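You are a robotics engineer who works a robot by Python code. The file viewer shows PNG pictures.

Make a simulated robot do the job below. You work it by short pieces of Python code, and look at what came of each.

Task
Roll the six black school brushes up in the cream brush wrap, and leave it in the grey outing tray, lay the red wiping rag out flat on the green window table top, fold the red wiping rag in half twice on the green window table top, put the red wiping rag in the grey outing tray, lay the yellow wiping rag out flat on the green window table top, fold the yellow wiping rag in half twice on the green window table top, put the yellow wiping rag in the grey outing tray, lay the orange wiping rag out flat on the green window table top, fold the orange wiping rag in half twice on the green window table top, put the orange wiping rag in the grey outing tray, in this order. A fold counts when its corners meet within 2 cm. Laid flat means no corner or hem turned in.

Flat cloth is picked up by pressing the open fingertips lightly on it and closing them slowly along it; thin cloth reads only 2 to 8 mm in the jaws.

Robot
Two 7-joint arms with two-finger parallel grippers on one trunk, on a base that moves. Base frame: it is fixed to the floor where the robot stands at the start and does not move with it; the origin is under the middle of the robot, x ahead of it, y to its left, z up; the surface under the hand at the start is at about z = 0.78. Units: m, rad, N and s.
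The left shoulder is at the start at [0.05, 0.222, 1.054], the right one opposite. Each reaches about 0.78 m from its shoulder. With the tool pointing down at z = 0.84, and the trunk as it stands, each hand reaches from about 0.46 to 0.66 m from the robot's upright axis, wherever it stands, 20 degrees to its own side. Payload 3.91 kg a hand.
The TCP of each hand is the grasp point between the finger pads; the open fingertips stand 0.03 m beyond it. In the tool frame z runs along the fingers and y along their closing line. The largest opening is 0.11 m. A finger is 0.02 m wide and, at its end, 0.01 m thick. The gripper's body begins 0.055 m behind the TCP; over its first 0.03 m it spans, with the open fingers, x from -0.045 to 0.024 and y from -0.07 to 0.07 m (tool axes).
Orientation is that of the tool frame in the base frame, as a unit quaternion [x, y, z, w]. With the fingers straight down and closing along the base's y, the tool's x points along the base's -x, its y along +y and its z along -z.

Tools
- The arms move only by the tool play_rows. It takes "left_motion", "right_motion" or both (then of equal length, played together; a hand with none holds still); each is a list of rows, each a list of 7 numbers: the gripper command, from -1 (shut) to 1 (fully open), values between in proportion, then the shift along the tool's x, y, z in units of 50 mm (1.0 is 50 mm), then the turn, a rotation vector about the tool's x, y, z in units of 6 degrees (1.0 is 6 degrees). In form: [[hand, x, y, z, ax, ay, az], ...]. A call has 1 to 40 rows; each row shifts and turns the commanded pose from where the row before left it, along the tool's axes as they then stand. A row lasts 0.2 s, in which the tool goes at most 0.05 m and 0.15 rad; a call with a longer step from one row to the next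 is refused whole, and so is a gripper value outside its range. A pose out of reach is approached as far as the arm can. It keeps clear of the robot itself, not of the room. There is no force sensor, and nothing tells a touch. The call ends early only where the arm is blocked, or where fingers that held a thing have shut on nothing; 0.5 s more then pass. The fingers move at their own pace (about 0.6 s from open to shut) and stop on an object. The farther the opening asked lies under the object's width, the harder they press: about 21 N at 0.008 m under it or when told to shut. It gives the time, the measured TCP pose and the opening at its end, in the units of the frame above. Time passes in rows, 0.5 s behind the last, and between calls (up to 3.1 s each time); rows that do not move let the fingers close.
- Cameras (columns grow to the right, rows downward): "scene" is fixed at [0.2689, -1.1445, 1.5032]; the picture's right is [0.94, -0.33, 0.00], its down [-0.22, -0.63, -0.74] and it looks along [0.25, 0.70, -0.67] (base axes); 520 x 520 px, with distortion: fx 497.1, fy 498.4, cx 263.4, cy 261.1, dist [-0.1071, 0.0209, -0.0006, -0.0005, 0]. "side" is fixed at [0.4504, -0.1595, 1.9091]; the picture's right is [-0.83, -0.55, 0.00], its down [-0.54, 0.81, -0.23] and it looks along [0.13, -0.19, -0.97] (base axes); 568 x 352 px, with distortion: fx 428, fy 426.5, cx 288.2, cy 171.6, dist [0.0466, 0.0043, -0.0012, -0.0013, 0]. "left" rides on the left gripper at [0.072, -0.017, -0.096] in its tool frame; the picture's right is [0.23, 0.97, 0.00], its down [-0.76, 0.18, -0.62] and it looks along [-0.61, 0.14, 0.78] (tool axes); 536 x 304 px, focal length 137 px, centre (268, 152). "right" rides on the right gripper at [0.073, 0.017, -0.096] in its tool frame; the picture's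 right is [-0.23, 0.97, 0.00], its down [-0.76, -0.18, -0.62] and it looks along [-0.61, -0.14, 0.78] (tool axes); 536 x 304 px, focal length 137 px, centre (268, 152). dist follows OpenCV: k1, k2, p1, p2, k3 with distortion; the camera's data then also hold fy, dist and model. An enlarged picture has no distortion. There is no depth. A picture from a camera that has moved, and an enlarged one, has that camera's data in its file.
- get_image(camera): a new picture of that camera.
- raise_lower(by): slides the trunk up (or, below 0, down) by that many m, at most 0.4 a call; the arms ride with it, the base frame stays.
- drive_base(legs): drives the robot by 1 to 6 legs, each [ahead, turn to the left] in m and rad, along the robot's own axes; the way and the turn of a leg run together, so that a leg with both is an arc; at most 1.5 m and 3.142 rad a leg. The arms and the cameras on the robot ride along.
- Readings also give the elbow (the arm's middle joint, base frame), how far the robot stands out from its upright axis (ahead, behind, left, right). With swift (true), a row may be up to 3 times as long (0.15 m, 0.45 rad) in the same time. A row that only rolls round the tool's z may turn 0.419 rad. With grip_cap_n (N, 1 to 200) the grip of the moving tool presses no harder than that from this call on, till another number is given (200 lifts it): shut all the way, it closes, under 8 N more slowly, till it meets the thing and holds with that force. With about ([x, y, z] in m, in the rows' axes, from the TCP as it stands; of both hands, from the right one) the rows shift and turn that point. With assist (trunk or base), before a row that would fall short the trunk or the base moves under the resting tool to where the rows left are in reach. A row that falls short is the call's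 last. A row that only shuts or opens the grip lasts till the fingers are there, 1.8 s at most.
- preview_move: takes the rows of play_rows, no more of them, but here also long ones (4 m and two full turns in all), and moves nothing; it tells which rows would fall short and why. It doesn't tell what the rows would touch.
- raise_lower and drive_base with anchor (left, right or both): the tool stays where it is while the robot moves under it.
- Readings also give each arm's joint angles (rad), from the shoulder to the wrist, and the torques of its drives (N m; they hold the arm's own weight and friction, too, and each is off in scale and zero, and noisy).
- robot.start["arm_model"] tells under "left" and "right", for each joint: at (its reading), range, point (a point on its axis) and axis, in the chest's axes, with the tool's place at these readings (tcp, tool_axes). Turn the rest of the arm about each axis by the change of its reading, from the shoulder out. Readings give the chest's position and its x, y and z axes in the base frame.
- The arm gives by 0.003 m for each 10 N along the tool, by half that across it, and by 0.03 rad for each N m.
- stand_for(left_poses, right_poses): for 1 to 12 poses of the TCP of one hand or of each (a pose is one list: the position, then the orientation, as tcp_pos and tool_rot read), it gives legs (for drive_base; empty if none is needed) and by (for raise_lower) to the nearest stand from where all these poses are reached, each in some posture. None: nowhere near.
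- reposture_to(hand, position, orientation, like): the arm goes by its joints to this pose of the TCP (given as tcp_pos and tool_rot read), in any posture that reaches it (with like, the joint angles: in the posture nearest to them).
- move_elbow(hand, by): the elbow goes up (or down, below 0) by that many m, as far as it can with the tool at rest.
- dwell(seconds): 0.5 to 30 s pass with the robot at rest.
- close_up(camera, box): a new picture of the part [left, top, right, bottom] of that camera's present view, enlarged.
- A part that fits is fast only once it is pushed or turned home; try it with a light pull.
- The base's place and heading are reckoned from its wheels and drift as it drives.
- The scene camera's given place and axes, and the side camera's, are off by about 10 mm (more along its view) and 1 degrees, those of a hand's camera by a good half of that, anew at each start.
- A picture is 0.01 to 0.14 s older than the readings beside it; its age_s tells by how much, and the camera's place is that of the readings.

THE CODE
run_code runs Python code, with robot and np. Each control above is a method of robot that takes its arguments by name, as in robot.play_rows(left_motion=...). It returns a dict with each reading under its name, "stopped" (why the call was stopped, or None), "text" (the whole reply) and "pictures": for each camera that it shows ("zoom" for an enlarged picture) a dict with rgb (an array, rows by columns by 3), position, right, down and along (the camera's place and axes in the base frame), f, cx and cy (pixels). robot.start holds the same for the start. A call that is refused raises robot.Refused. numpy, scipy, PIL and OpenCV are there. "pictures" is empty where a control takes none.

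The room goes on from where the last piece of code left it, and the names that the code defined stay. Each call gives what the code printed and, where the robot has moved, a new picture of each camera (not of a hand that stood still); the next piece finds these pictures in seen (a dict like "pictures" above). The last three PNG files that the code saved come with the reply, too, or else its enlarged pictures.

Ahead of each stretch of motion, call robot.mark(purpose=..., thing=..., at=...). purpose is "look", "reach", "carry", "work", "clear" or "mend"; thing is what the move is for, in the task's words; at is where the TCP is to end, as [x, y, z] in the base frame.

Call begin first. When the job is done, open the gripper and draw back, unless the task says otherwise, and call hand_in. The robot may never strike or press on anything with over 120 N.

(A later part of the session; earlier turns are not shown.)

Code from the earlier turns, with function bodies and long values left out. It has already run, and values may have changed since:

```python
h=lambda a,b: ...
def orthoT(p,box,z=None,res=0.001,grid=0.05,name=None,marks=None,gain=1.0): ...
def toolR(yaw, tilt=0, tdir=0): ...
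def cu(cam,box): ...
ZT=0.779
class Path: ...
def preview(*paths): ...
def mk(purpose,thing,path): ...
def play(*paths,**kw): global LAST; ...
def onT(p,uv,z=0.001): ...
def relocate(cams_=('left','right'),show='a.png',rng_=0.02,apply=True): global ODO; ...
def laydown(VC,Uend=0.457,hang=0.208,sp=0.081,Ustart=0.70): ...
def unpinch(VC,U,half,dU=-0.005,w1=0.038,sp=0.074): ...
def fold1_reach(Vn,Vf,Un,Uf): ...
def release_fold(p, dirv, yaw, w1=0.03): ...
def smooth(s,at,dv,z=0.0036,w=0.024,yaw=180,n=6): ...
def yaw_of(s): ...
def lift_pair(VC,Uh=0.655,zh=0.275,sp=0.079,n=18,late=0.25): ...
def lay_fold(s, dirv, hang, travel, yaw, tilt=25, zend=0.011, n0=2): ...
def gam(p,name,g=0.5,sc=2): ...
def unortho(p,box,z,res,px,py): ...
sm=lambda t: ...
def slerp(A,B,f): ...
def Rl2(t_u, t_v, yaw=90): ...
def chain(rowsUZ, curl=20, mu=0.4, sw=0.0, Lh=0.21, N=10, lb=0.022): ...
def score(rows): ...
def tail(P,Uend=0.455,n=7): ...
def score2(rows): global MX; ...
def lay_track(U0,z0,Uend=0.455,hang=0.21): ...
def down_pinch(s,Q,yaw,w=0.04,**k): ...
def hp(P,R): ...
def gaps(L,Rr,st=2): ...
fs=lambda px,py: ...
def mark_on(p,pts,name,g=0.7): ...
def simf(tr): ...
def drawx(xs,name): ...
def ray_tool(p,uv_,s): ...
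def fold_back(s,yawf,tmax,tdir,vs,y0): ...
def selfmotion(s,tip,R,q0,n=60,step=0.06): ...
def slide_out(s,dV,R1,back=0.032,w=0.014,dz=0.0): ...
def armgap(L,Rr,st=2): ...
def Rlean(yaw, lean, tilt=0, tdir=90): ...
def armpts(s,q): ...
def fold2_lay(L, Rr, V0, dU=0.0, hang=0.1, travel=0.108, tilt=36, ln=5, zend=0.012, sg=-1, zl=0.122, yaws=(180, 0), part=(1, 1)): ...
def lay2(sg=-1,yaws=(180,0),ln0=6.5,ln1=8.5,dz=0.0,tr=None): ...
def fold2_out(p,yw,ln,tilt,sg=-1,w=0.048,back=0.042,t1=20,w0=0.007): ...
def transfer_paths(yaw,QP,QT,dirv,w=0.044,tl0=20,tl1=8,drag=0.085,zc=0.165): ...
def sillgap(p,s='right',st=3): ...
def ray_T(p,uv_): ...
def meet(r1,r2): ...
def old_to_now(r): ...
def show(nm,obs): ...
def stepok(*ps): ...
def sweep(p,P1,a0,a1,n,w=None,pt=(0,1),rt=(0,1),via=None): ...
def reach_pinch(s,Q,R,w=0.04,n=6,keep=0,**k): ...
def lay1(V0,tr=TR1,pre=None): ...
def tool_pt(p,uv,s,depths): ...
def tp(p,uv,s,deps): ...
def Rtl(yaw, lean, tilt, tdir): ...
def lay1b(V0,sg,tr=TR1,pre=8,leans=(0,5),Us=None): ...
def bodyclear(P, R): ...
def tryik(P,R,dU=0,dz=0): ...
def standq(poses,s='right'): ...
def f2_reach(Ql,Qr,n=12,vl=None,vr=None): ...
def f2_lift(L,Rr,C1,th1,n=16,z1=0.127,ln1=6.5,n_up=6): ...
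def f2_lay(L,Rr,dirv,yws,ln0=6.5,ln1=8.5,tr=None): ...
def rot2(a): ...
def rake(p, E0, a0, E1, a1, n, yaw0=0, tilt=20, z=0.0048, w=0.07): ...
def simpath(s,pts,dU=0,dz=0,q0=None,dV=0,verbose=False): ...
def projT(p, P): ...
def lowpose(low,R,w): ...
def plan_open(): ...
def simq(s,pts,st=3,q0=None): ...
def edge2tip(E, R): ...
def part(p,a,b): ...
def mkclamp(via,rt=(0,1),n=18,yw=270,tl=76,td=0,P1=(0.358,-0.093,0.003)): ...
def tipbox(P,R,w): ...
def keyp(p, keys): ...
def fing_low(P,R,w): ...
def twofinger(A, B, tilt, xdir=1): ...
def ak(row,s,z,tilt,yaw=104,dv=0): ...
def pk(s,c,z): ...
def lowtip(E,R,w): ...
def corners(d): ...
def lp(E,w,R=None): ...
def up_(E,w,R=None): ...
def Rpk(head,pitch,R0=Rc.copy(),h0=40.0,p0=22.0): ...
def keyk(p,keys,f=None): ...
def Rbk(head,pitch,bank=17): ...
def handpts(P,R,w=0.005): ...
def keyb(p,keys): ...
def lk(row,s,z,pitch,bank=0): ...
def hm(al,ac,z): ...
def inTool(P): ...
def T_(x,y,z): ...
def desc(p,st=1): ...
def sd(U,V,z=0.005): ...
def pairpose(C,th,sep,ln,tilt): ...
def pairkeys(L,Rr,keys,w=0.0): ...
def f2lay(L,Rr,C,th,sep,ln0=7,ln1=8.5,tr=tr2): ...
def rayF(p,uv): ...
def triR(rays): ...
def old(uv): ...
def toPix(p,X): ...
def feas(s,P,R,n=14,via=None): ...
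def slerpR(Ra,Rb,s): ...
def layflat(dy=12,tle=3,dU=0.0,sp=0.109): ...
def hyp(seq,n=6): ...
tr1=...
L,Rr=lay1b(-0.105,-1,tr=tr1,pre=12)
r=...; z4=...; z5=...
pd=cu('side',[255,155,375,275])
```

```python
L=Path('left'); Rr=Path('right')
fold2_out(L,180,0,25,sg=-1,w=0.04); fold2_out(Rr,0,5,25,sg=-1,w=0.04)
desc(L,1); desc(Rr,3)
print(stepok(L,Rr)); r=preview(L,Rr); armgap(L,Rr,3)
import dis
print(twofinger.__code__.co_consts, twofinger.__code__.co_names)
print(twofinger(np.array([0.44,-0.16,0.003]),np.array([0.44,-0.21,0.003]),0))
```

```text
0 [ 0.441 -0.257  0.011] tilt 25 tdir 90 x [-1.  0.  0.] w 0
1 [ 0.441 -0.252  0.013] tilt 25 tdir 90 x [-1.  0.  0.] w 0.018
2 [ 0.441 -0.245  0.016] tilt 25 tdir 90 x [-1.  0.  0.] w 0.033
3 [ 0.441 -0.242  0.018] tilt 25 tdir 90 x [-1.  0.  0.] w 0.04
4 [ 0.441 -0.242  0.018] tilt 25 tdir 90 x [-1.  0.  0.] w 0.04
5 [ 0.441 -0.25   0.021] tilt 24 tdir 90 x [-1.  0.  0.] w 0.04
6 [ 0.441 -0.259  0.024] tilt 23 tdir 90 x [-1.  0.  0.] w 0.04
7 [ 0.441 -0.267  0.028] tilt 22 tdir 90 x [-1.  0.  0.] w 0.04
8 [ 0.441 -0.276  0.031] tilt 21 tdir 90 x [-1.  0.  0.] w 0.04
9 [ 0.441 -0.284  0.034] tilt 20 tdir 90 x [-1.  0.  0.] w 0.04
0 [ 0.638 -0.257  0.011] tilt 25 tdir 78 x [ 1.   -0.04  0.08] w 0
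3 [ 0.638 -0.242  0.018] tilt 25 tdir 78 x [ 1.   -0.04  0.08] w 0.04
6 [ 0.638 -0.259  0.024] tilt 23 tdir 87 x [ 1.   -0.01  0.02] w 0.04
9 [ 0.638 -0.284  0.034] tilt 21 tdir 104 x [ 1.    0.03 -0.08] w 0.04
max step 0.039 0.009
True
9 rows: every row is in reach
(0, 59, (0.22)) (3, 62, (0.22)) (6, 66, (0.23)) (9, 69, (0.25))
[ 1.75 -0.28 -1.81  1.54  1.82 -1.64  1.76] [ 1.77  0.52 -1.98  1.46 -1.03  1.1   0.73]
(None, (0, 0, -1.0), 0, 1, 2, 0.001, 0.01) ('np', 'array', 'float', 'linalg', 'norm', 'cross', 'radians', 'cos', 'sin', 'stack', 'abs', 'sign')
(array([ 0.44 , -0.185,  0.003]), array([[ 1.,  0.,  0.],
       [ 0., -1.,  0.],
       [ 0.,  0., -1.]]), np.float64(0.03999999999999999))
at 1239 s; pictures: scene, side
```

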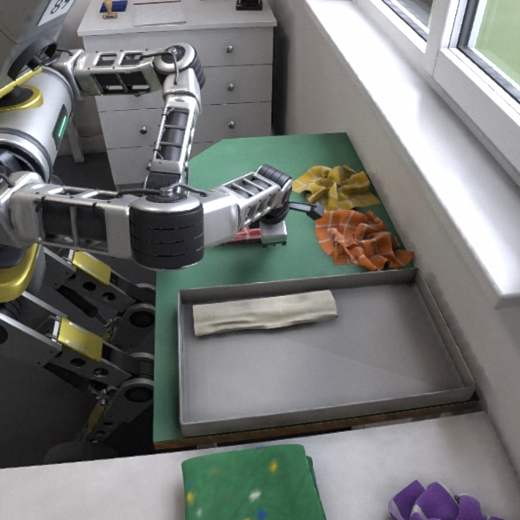

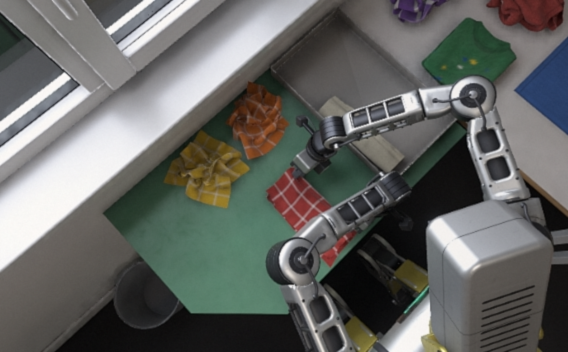

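```python
L=Path('left'); Rr=Path('right')
fold2_out(L,180,0,25,sg=-1,w=0.04,back=0.03); fold2_out(Rr,0,5,25,sg=-1,w=0.04,back=0.03)
L.to(np.array([0.44,-0.205,0.065]),toolR(180),0.03,n=7,via=[np.array([0.441,-0.275,0.06])])
Rr.to(np.array([0.64,-0.19,0.065]),Rlean(0,5),0.03,n=7,via=[np.array([0.638,-0.275,0.06])])
print(stepok(L,Rr)); r=preview(L,Rr)
if 'short' not in r['text']:
    mk('clear','red wiping rag',L); r=play(L,Rr)
    z3=cu('scene',[140,160,310,290]); gam(z3,'a.png',0.8,2)
    z5=cu('left',[200,60,370,190]); gam(z5,'b.png',0.7,2)
    z4=cu('right',[190,60,360,190]); gam(z4,'c.png',0.7,2)
```

```text
max step 0.05 0.019
True
16 rows: every row is in reach
left tip [ 0.4381 -0.2037  0.0662] err mm [-1.9  1.3  1.2] rot err [ 0.2  0.1 -0.3] w 0.0295 q [ 1.78  0.27 -1.7   2.1   1.72 -1.41  1.8 ] tq [10.25, 0.52, 5.1, -1.19]
right tip [ 0.6399 -0.1901  0.0642] err mm [-0.1 -0.1 -0.8] rot err [0.2 0.1 0.2] w 0.0304 q [ 1.85  0.02 -2.    1.12 -1.05  1.38  0.96] tq [15.39, 1.82, 5.21, -1.5]
at 1243 s; pictures: scene, right, left, side, a.png, b.png, c.png
```

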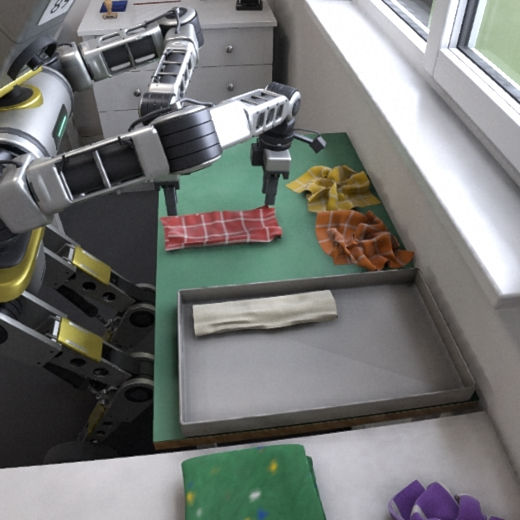

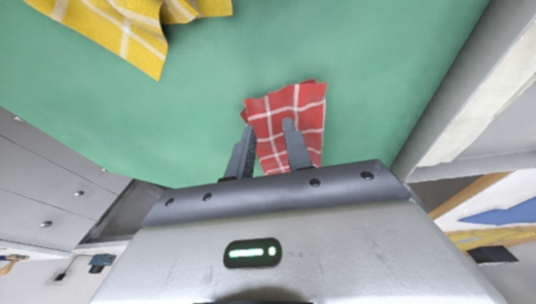

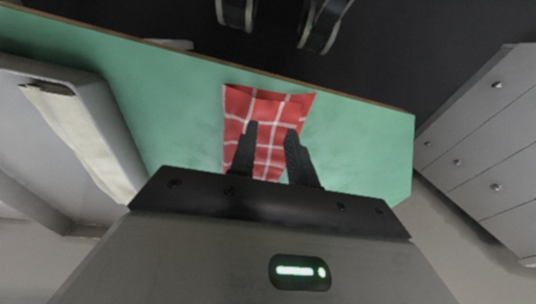

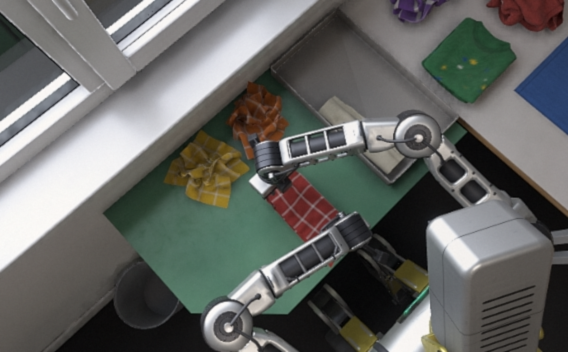

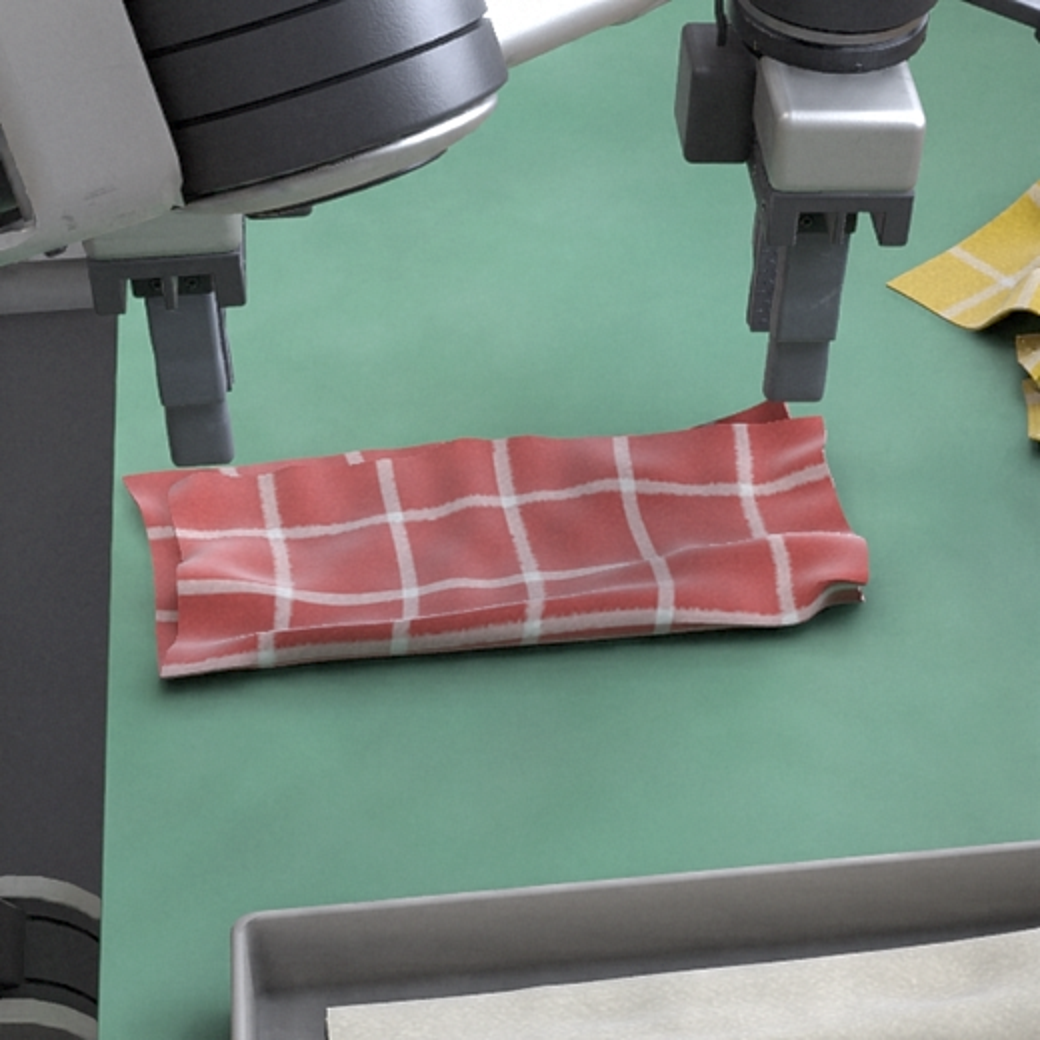

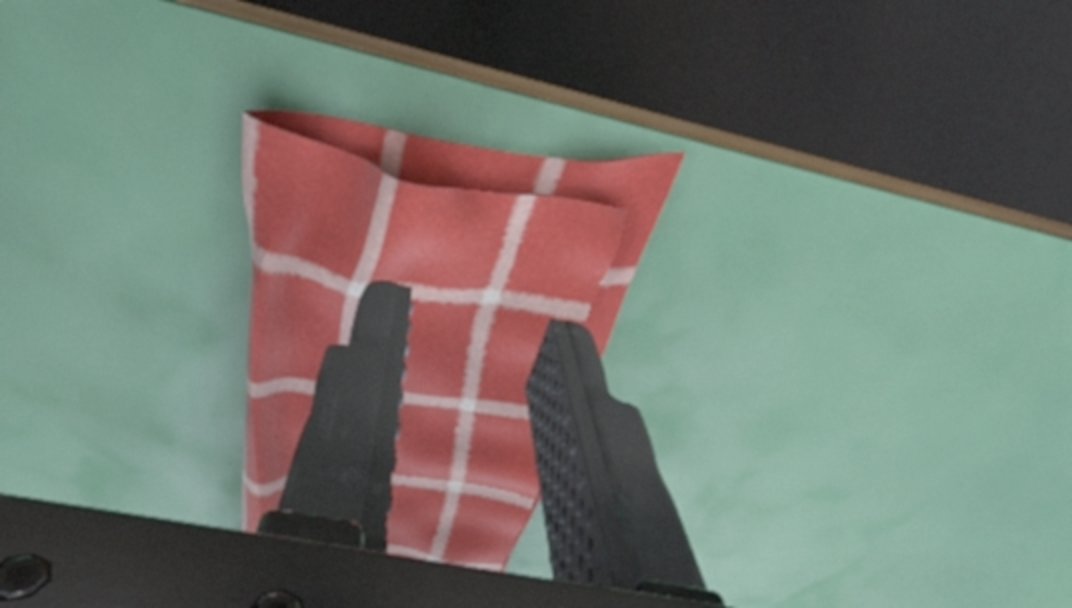

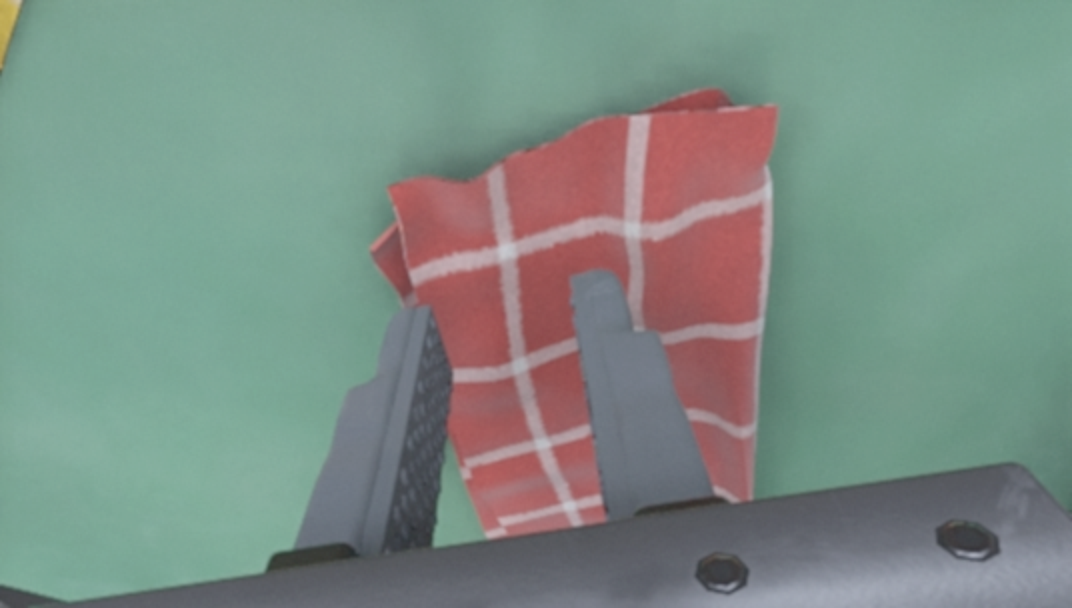

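```python
def T2(a,ua,b,ub):
    X,e=triR([rayF(a,h(*ua)),rayF(b,h(*ub))]); return np.round(X,4),round(float(max(e))*1000,1)
print('NR bottom',T2(z5,(684,153),z3,(122,476)))
print('NL top',T2(z5,(628,208),z3,(168,490)),T2(z5,(628,208),z3,(175,483)),onT(z5,h(628,208),0.005))
print('FL top',T2(z4,(389,186),z3,(826,417)))
print('FR bottom',T2(z4,(371,249),z3,(782,401)))
print('near fold',T2(z5,(245,113),z3,(161,677)),'far fold top',T2(z4,(778,105),z3,(866,584)))
print('top stripe1 hem',T2(z5,(590,313),z3,(265,475)),'bot stripe1 hem',T2(z5,(636,272),z3,(226,467)))
print('top stripe5 hem',T2(z4,(410,276),z3,(741,425)))
print('wave near',T2(z5,(395,178),z3,(180,585)))
za=cu('right',[215,90,265,135]); gam(za,'a.png',0.7,2)
zb=cu('scene',[250,195,295,245]); gam(zb,'b.png',0.8,2)
pd=cu('side',[255,155,375,275]); orthoT(pd,(0.38,0.69,-0.30,-0.10),z=ZT+0.003,res=0.00033,grid=0.02,name='c.png')
```

```text
NR bottom (array([ 0.401 , -0.1478,  0.0008]), 0.1)
NL top (array([ 0.4186, -0.1578,  0.0012]), 0.9) (array([ 0.4199, -0.1574,  0.0027]), 0.9) [ 0.4185 -0.1586  0.005 ]
FL top (array([ 0.6602, -0.1614,  0.0153]), 0.9)
FR bottom (array([ 0.6447, -0.1508,  0.0167]), 1.5)
near fold (array([ 0.4175, -0.2688,  0.0084]), 0.2) far fold top (array([ 0.6594, -0.2626,  0.0199]), 0.5)
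top stripe1 hem (array([ 0.4538, -0.1571,  0.004 ]), 0.4) bot stripe1 hem (array([ 0.4388, -0.1461, -0.    ]), 0.1)
top stripe5 hem (array([ 0.6294, -0.1567,  0.0106]), 0.4)
wave near (array([ 0.4238, -0.2269,  0.0128]), 0.5)
at 1243 s; pictures: a.png, b.png, c.png
```

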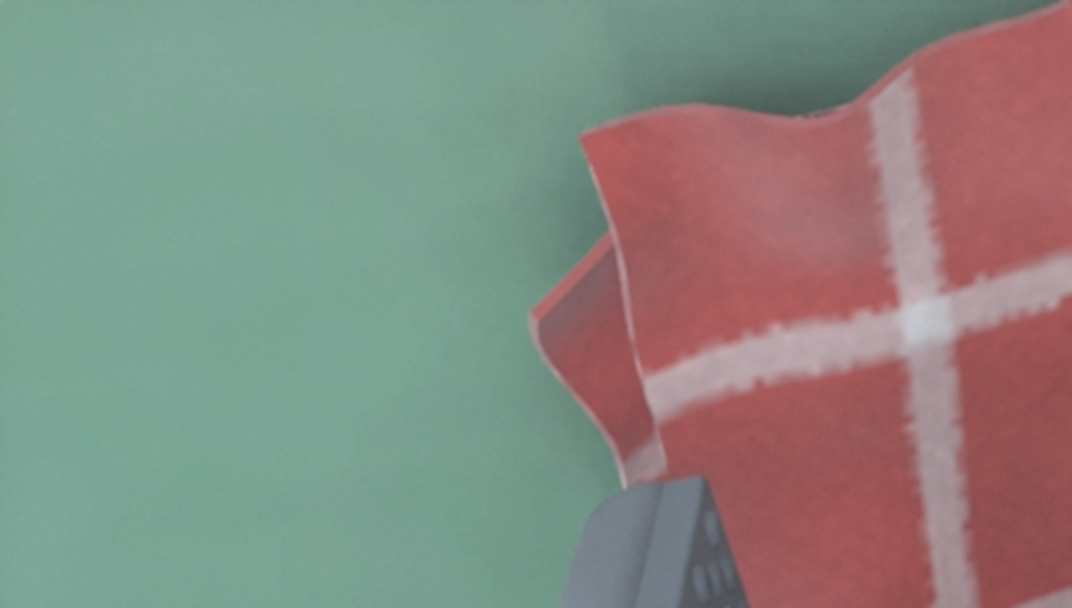

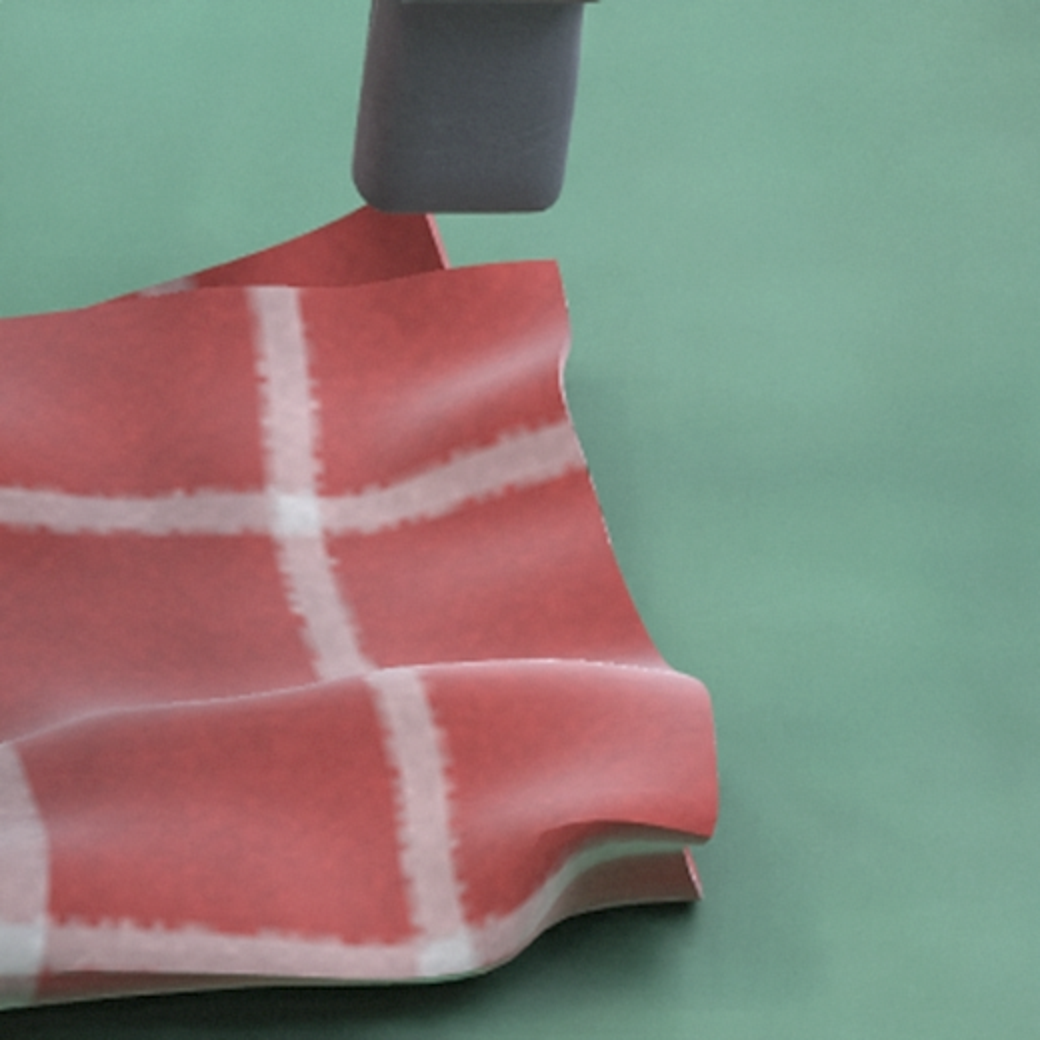

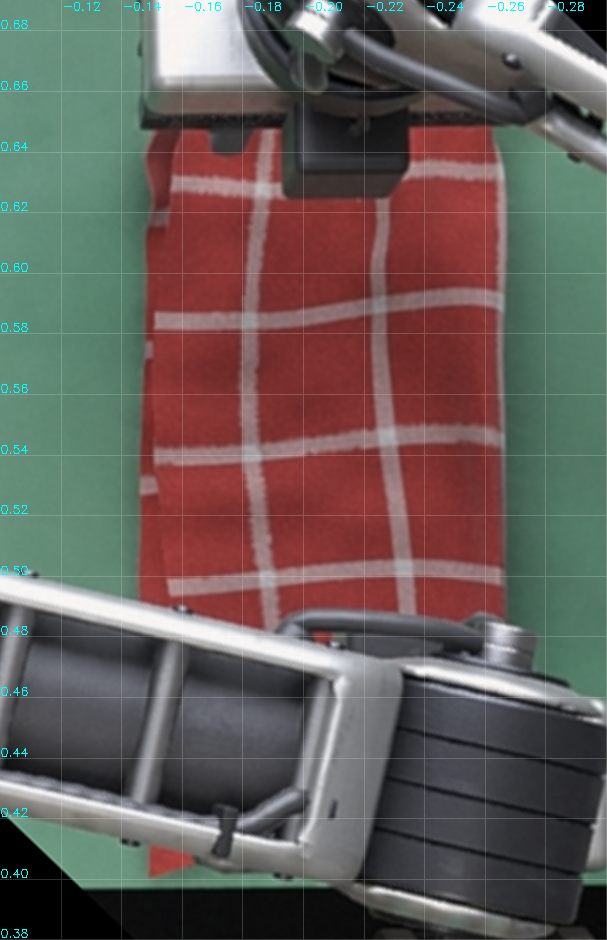

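```python
Rr=Path('right').to(np.array([0.6365,-0.149,0.024]),toolR(0),0.0,n=5,via=[np.array([0.636,-0.153,0.05])])
for P in [(0.639,-0.146,0.015),(0.642,-0.143,0.008),(0.6435,-0.1418,0.003),(0.644,-0.1415,0.0)]: Rr.add(np.array(P),toolR(0),0.0)
L=Path('left').to(np.array([0.4385,-0.1715,0.012]),toolR(180),0.0,n=8,via=[np.array([0.4385,-0.175,0.045])])
L.add(np.array([0.4385,-0.1715,0.005]),toolR(180),0.0).add(np.array([0.4385,-0.1715,0.0018]),toolR(180),0.0).wait(1)
L.to(np.array([0.4225,-0.1695,0.0018]),None,0.0,n=6).wait(1)
L.add(np.array([0.4225,-0.1695,0.008]),toolR(180),0.0).to(np.array([0.436,-0.185,0.035]),None,0.0,n=3)
Rr.wait(len(L.pts)-len(Rr.pts))
print(stepok(L,Rr)); r=preview(L,Rr); armgap(L,Rr,5)
if 'short' not in r['text']:
    mk('work','red wiping rag',L); r=play(L,Rr)
    z3=cu('scene',[140,160,310,290]); gam(z3,'a.png',0.8,2)
    z5=cu('left',[210,70,360,180]); gam(z5,'b.png',0.7,2)
    z4=cu('right',[220,80,360,180]); gam(z4,'c.png',0.7,2)
```

```text
max step 0.017 0.016
True
22 rows: every row is in reach
(0, 84, (0.28)) (5, 74, (0.25)) (10, 75, (0.23)) (15, 85, (0.23)) (20, 83, (0.24)) (22, 69, (0.26))
[ 1.73  0.32 -1.77  2.16  1.62 -1.36  1.81] [ 1.73 -0.14 -2.07  1.02 -1.14  1.23  1.04]
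left tip [ 0.4333 -0.1838  0.0367] err mm [-2.7  1.2  1.7] rot err [ 0.2  0.1 -0.3] w 0.0 q [ 1.73  0.32 -1.77  2.16  1.62 -1.37  1.81] tq [9.7, 0.75, 5.22, -0.05]
right tip [ 0.6442 -0.1411  0.0025] err mm [0.2 0.4 2.5] rot err [0.3 0.1 0.2] w 0.0 q [ 1.73 -0.13 -2.06  1.02 -1.14  1.23  1.03] tq [12.1, 0.98, 3.57, -1.16]
at 1248 s; pictures: scene, right, left, side, a.png, b.png, c.png
```

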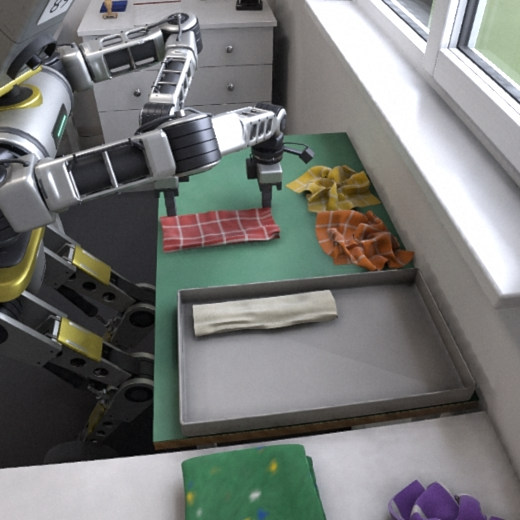

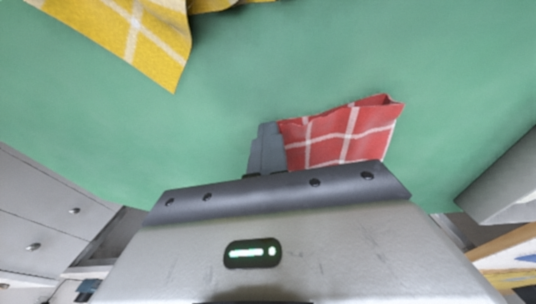

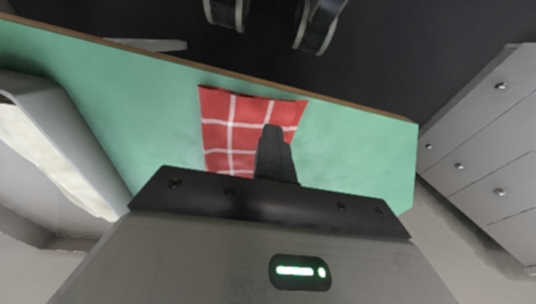

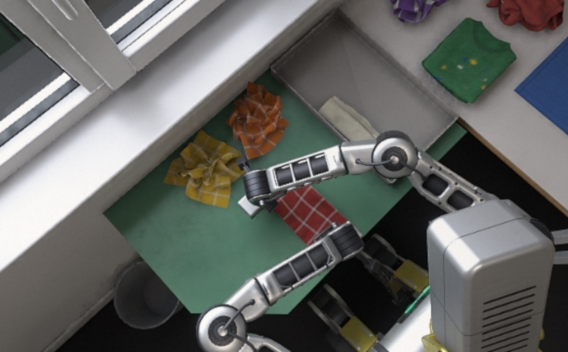

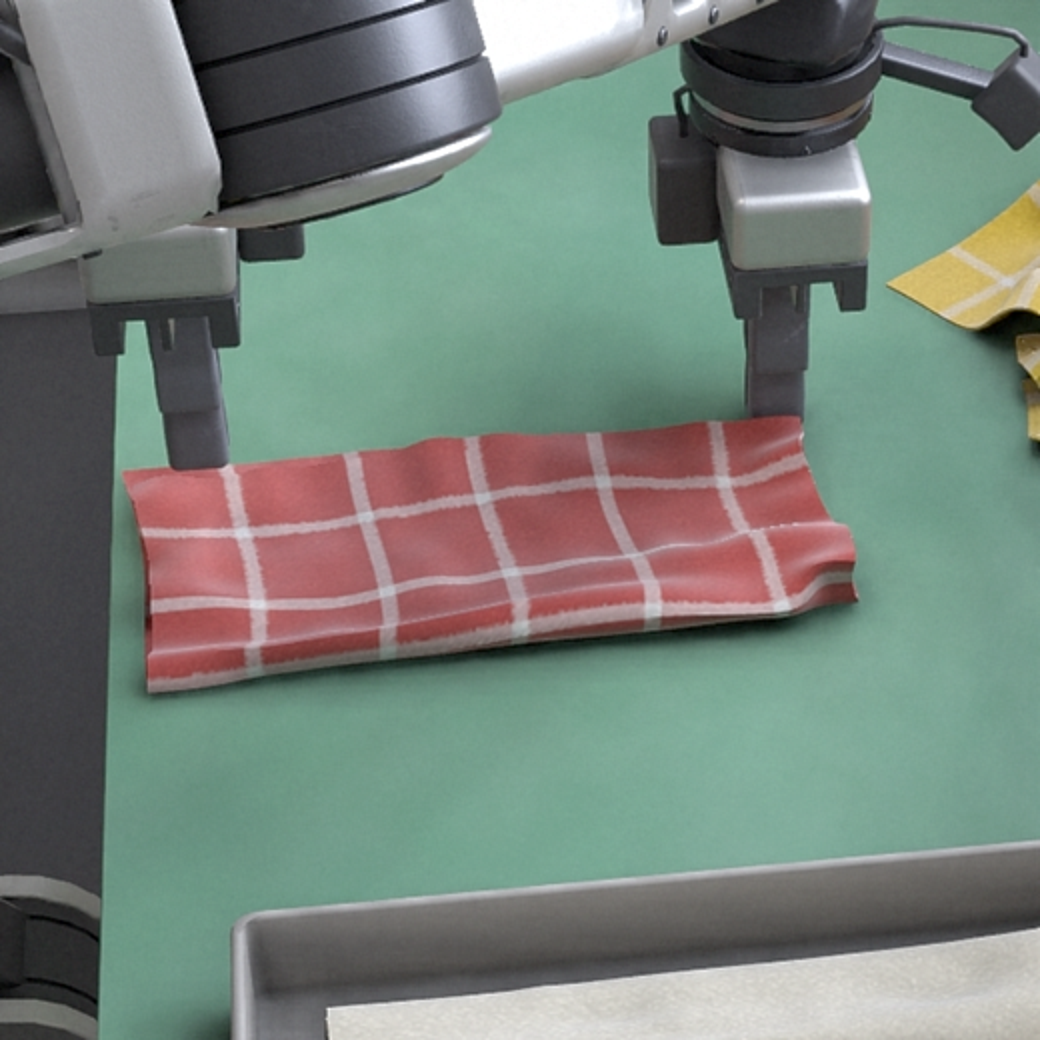

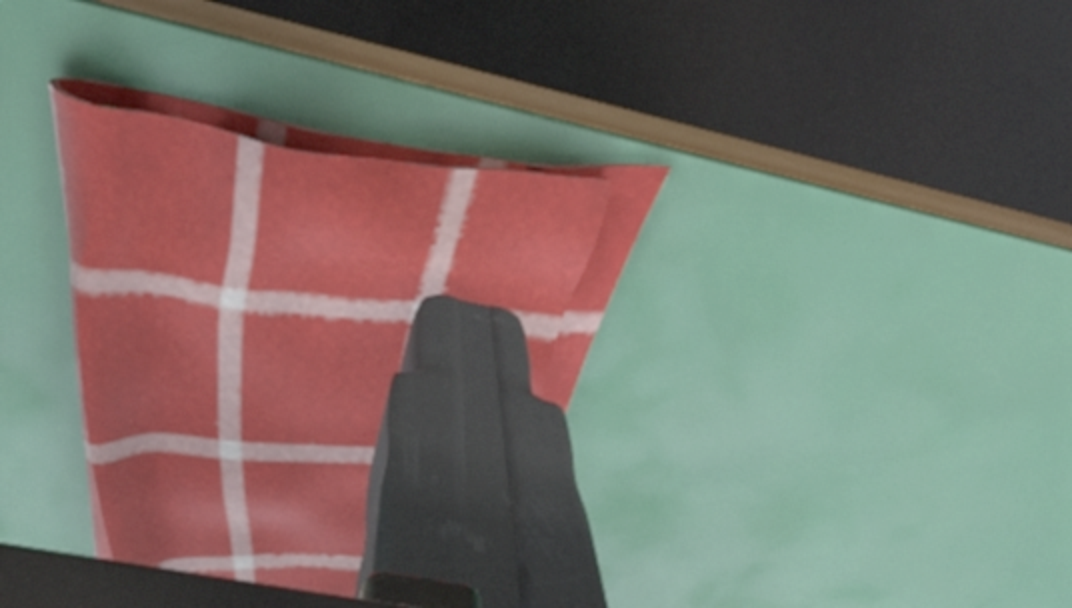

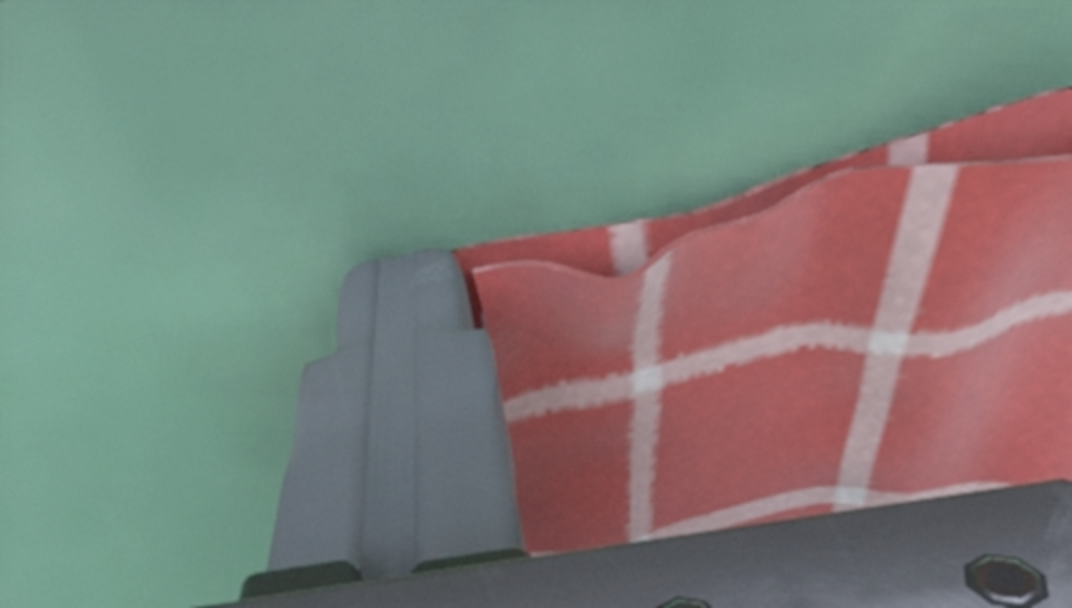

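```python
Rr=Path('right').add(np.array([0.6445,-0.141,0.005]),toolR(0),0.0).add(np.array([0.645,-0.140,0.014]),toolR(-2),0.0)
Rr.to(np.array([0.533,-0.27,0.05]),Rlean(-90,7),0.052,n=14,via=[np.array([0.635,-0.18,0.075])])
L=Path('left').to(np.array([0.52,-0.135,0.05]),Rlean(90,7),0.052,n=16,via=[np.array([0.43,-0.12,0.07])])
print(stepok(L,Rr)); r=preview(L,Rr); armgap(L,Rr,2)
```

```text
max step 0.11 0.018
True
16 rows: every row is in reach
(0, 69, (0.26)) (2, 77, (0.27)) (4, 93, (0.26)) (6, 90, (0.14)) (8, 67, (0.14)) (10, 50, (0.14)) (12, 46, (0.14)) (14, 52, (0.14)) (16, 60, (0.14))
[ 1.69  0.61 -1.72  2.02  1.65 -1.34 -0.17] [ 2.2   0.36 -2.32  1.96 -1.06  0.84  2.77]
at 1248 s; pictures: scene, side
```

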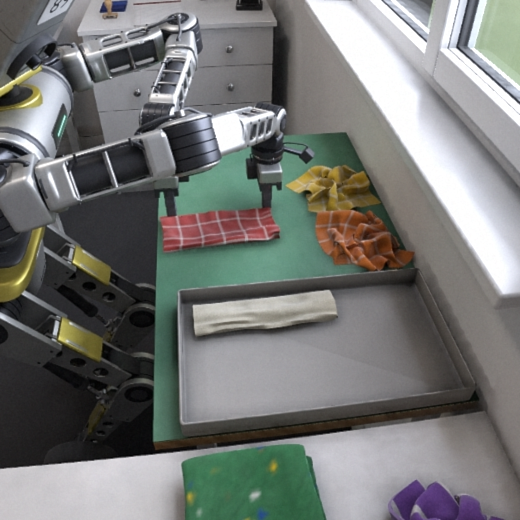

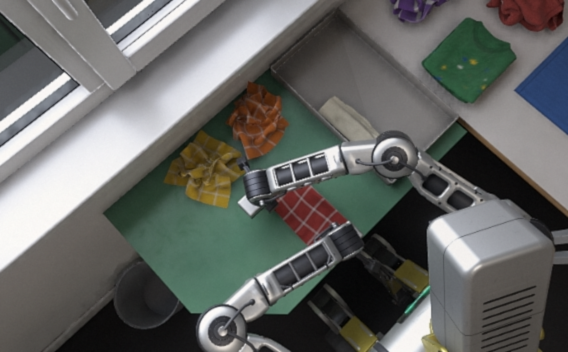

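```python
mk('reach','red wiping rag',L); r=play(L,Rr)
z5=cu('left',[170,60,400,190]); gam(z5,'b.png',0.7,2)
z4=cu('right',[150,60,380,190]); gam(z4,'c.png',0.7,2)
z3=cu('scene',[140,160,310,290]); gam(z3,'a.png',0.8,2)
```

```text
left tip [ 0.5188 -0.1339  0.0513] err mm [-1.2  1.1  1.3] rot err [ 0.1  0.1 -0.3] w 0.0518 q [ 1.7   0.61 -1.71  2.02  1.66 -1.35 -0.18] tq [10.3, 0.06, 5.55, -0.17]
right tip [ 0.5334 -0.2706  0.049 ] err mm [ 0.4 -0.6 -1. ] rot err [ 0.2  0.2 -0.1] w 0.0518 q [ 2.22  0.34 -2.35  1.96 -1.02  0.81  2.74] tq [11.59, 1.0, 4.84, -1.85]
at 1251 s; pictures: scene, right, left, side, b.png, c.png, a.png
```

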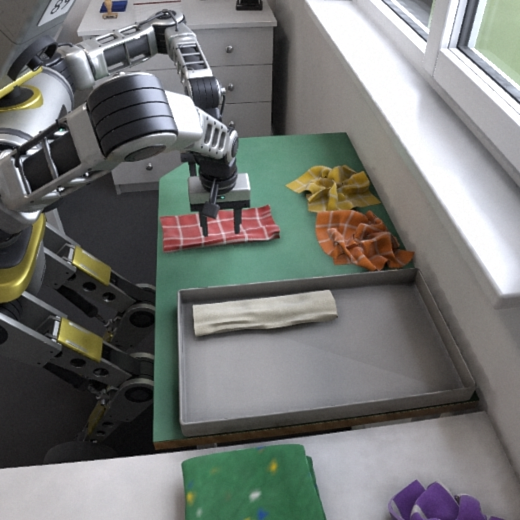

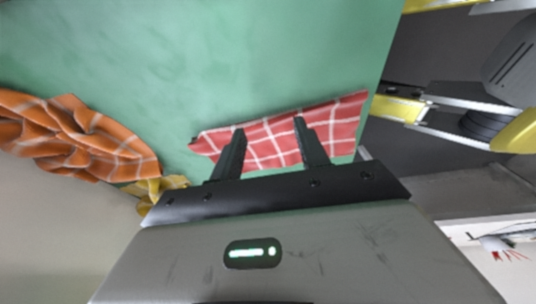

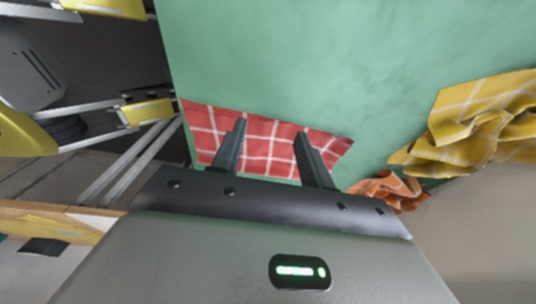

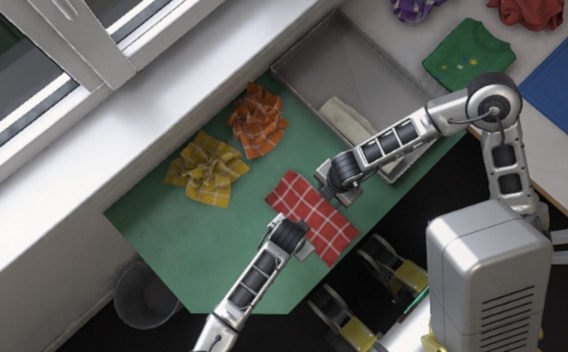

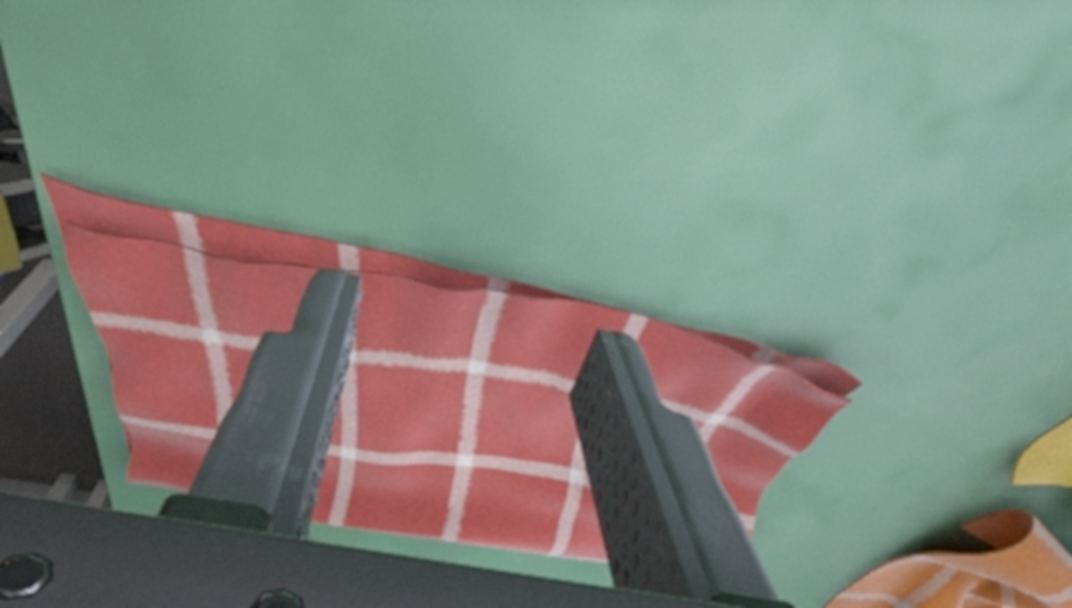

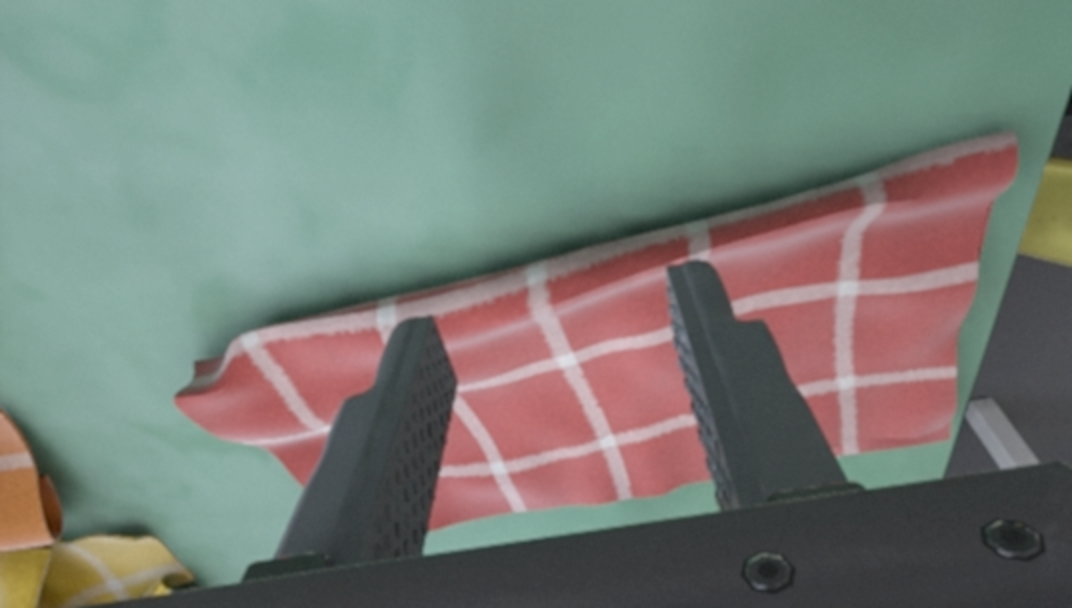

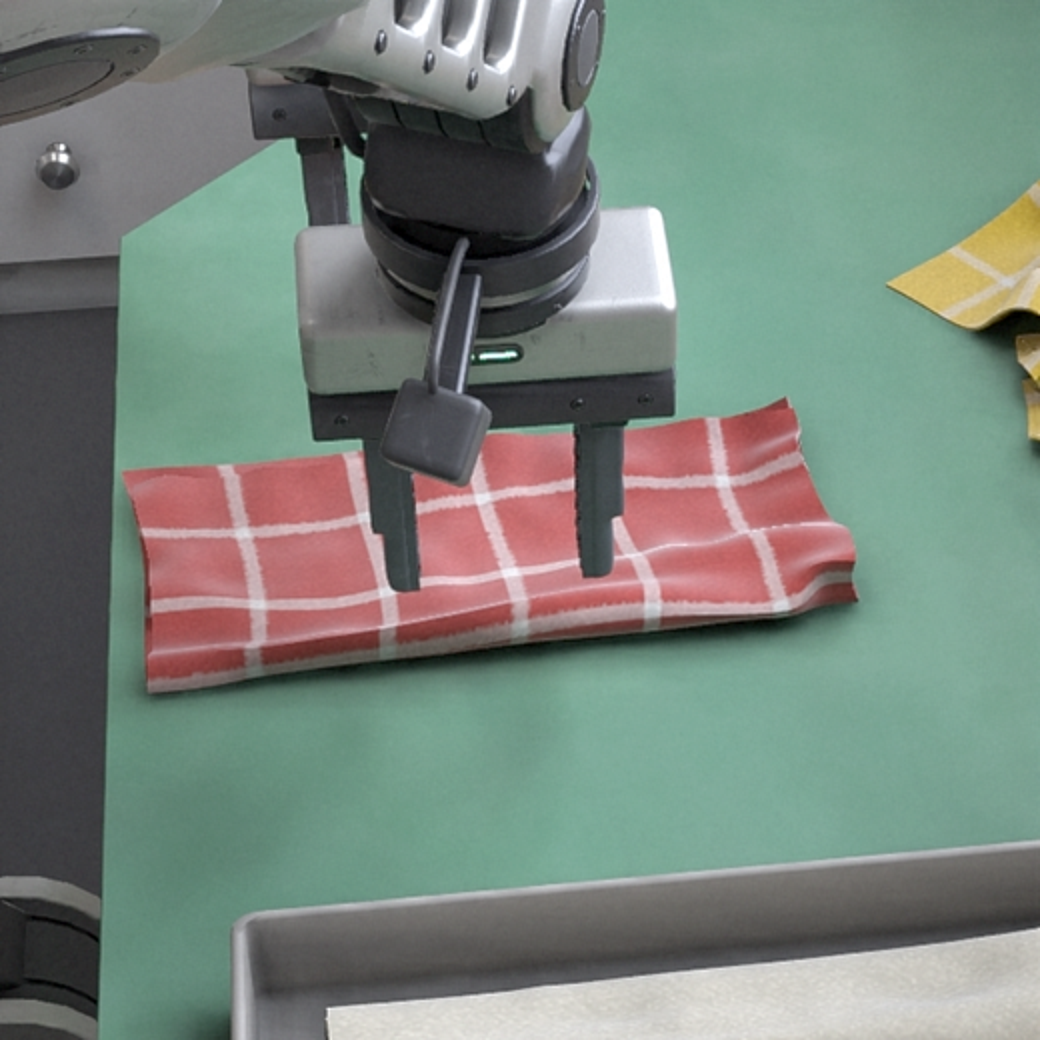

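```python
print('NR bottom',T2(z5,(41,174),z3,(122,471)))
print('NL top',onT(z5,h(68,224),0.004))
print('FL top',T2(z5,(850,400),z3,(796,417)))
print('FR bottom',T2(z5,(862,383),z3,(786,398)))
print('near fold',T2(z4,(1017,135),z3,(147,692)))
print('far fold',T2(z4,(193,390),z3,(854,580)),T2(z4,(195,360),z3,(858,601)))
print('stripe3 fold',T2(z4,(537,270),z3,(520,637)),T2(z4,(567,360),z3,(513,574)),T2(z4,(611,440),z3,(484,497)))
print('stripe3 hem top',T2(z5,(496,290),z4,(626,499)))
pd=cu('side',[255,155,375,275]); orthoT(pd,(0.38,0.69,-0.30,-0.10),z=ZT+0.004,res=0.00033,grid=0.02,name='a.png')
orthoT(z5,(0.38,0.69,-0.30,-0.10),z=ZT+0.004,res=0.00033,grid=0.02,name='b.png')
```

```text
NR bottom (array([ 0.4003, -0.1449,  0.0012]), 0.7)
NL top [ 0.4055 -0.157   0.004 ]
FL top (array([ 0.6509, -0.1553,  0.0111]), 0.3)
FR bottom (array([ 0.648 , -0.1465,  0.0133]), 0.0)
near fold (array([ 0.4116, -0.2692,  0.0038]), 1.1)
far fold (array([ 0.6585, -0.2491,  0.012 ]), 1.5) (array([ 0.6591, -0.2529,  0.0034]), 0.1)
stripe3 fold (array([ 0.5401, -0.2611,  0.0068]), 0.3) (array([ 0.5398, -0.2203,  0.0004]), 0.2) (array([ 0.5318, -0.1771,  0.0012]), 0.8)
stripe3 hem top (array([ 0.5292, -0.1465,  0.0065]), 1.0)
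at 1251 s; pictures: a.png, b.png
```

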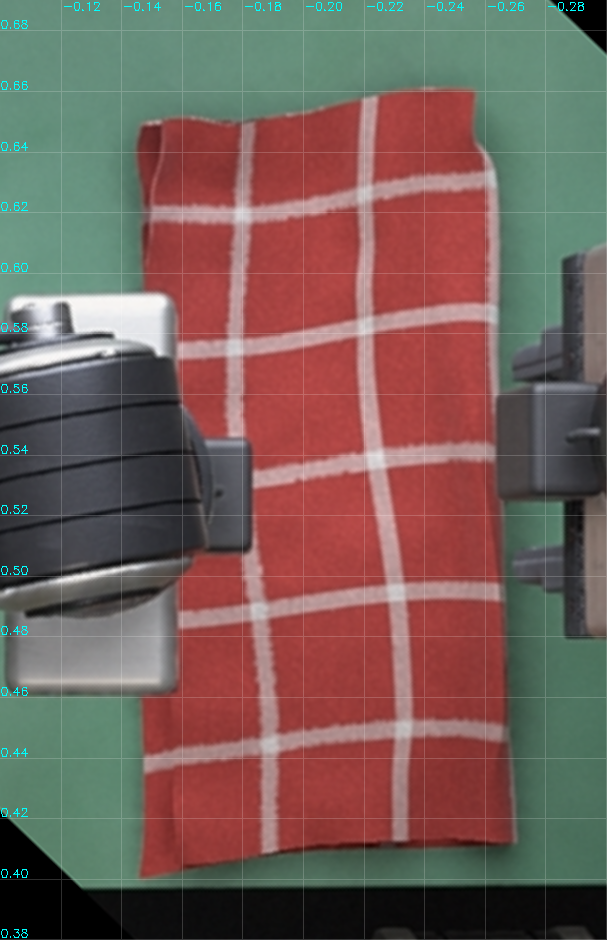

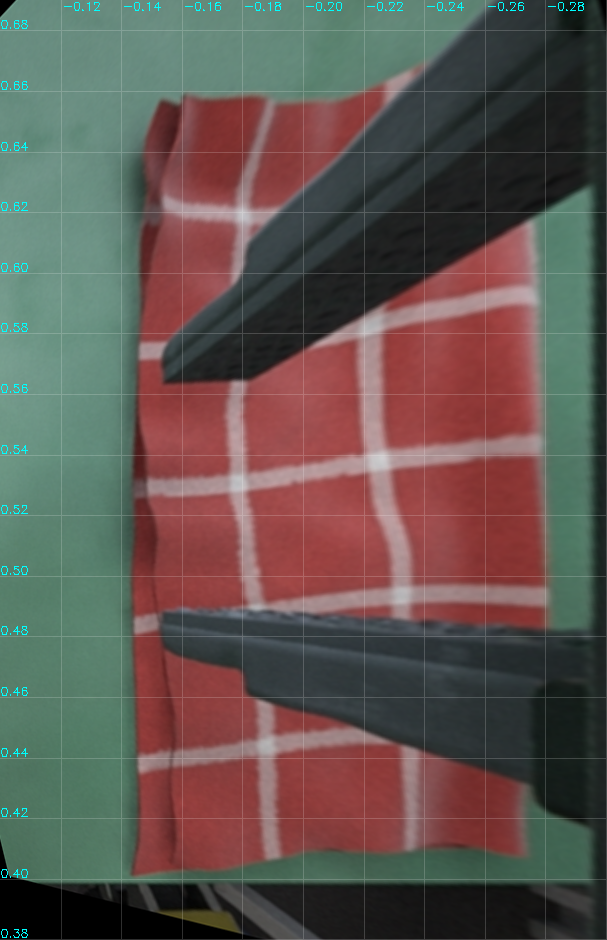

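```python
L=reach_pinch('left',np.array([0.5287,-0.1665,0.0012]),Rlean(90,5.5),w=0.052,n=5)
Rr=reach_pinch('right',np.array([0.5278,-0.2510,0.0022]),Rlean(-90,5.5),w=0.052,n=5)
print(len(L.pts),len(Rr.pts)); desc(L,2); desc(Rr,2)
print(stepok(L,Rr)); r=preview(L,Rr); armgap(L,Rr,4)
```

```text
16 16
0 [ 0.52  -0.135  0.05 ] tilt 7 tdir -90 x [-0.    0.99 -0.12] w 0.052
2 [ 0.523 -0.147  0.035] tilt 6 tdir -90 x [-0.    0.99 -0.11] w 0.052
4 [ 0.527 -0.162  0.016] tilt 6 tdir -90 x [ 0.   1.  -0.1] w 0.052
6 [ 0.529 -0.166  0.006] tilt 6 tdir -90 x [ 0.   1.  -0.1] w 0.052
8 [ 0.529 -0.166  0.001] tilt 6 tdir -90 x [ 0.   1.  -0.1] w 0.052
10 [ 0.529 -0.166  0.001] tilt 6 tdir -90 x [ 0.   1.  -0.1] w 0.0362
12 [ 0.529 -0.166  0.001] tilt 6 tdir -90 x [ 0.   1.  -0.1] w 0.0204
14 [ 0.529 -0.166  0.001] tilt 6 tdir -90 x [ 0.   1.  -0.1] w 0.0
15 [ 0.529 -0.166  0.001] tilt 6 tdir -90 x [ 0.   1.  -0.1] w 0.0
0 [ 0.533 -0.27   0.05 ] tilt 7 tdir 90 x [ 0.   -0.99 -0.12] w 0.052
2 [ 0.531 -0.263  0.036] tilt 6 tdir 90 x [ 0.   -0.99 -0.11] w 0.052
4 [ 0.529 -0.254  0.017] tilt 6 tdir 90 x [ 0.  -1.  -0.1] w 0.052
6 [ 0.528 -0.251  0.007] tilt 6 tdir 90 x [ 0.  -1.  -0.1] w 0.052
8 [ 0.528 -0.251  0.002] tilt 6 tdir 90 x [ 0.  -1.  -0.1] w 0.052
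10 [ 0.528 -0.251  0.002] tilt 6 tdir 90 x [ 0.  -1.  -0.1] w 0.0362
12 [ 0.528 -0.251  0.002] tilt 6 tdir 90 x [ 0.  -1.  -0.1] w 0.0204
14 [ 0.528 -0.251  0.002] tilt 6 tdir 90 x [ 0.  -1.  -0.1] w 0.0
15 [ 0.528 -0.251  0.002] tilt 6 tdir 90 x [ 0.  -1.  -0.1] w 0.0
max step 0.007 0.013
True
15 rows: every row is in reach
(0, 60, (0.14)) (4, 13, (0.11)) (8, 5, (0.09)) (12, 5, (0.09)) (15, 5, (0.09))
[ 1.61  0.46 -1.78  1.91  1.55 -1.28 -0.13] [ 2.14  0.2  -2.4   1.93 -1.1   0.71  2.85]
at 1251 s; pictures: scene, side
```

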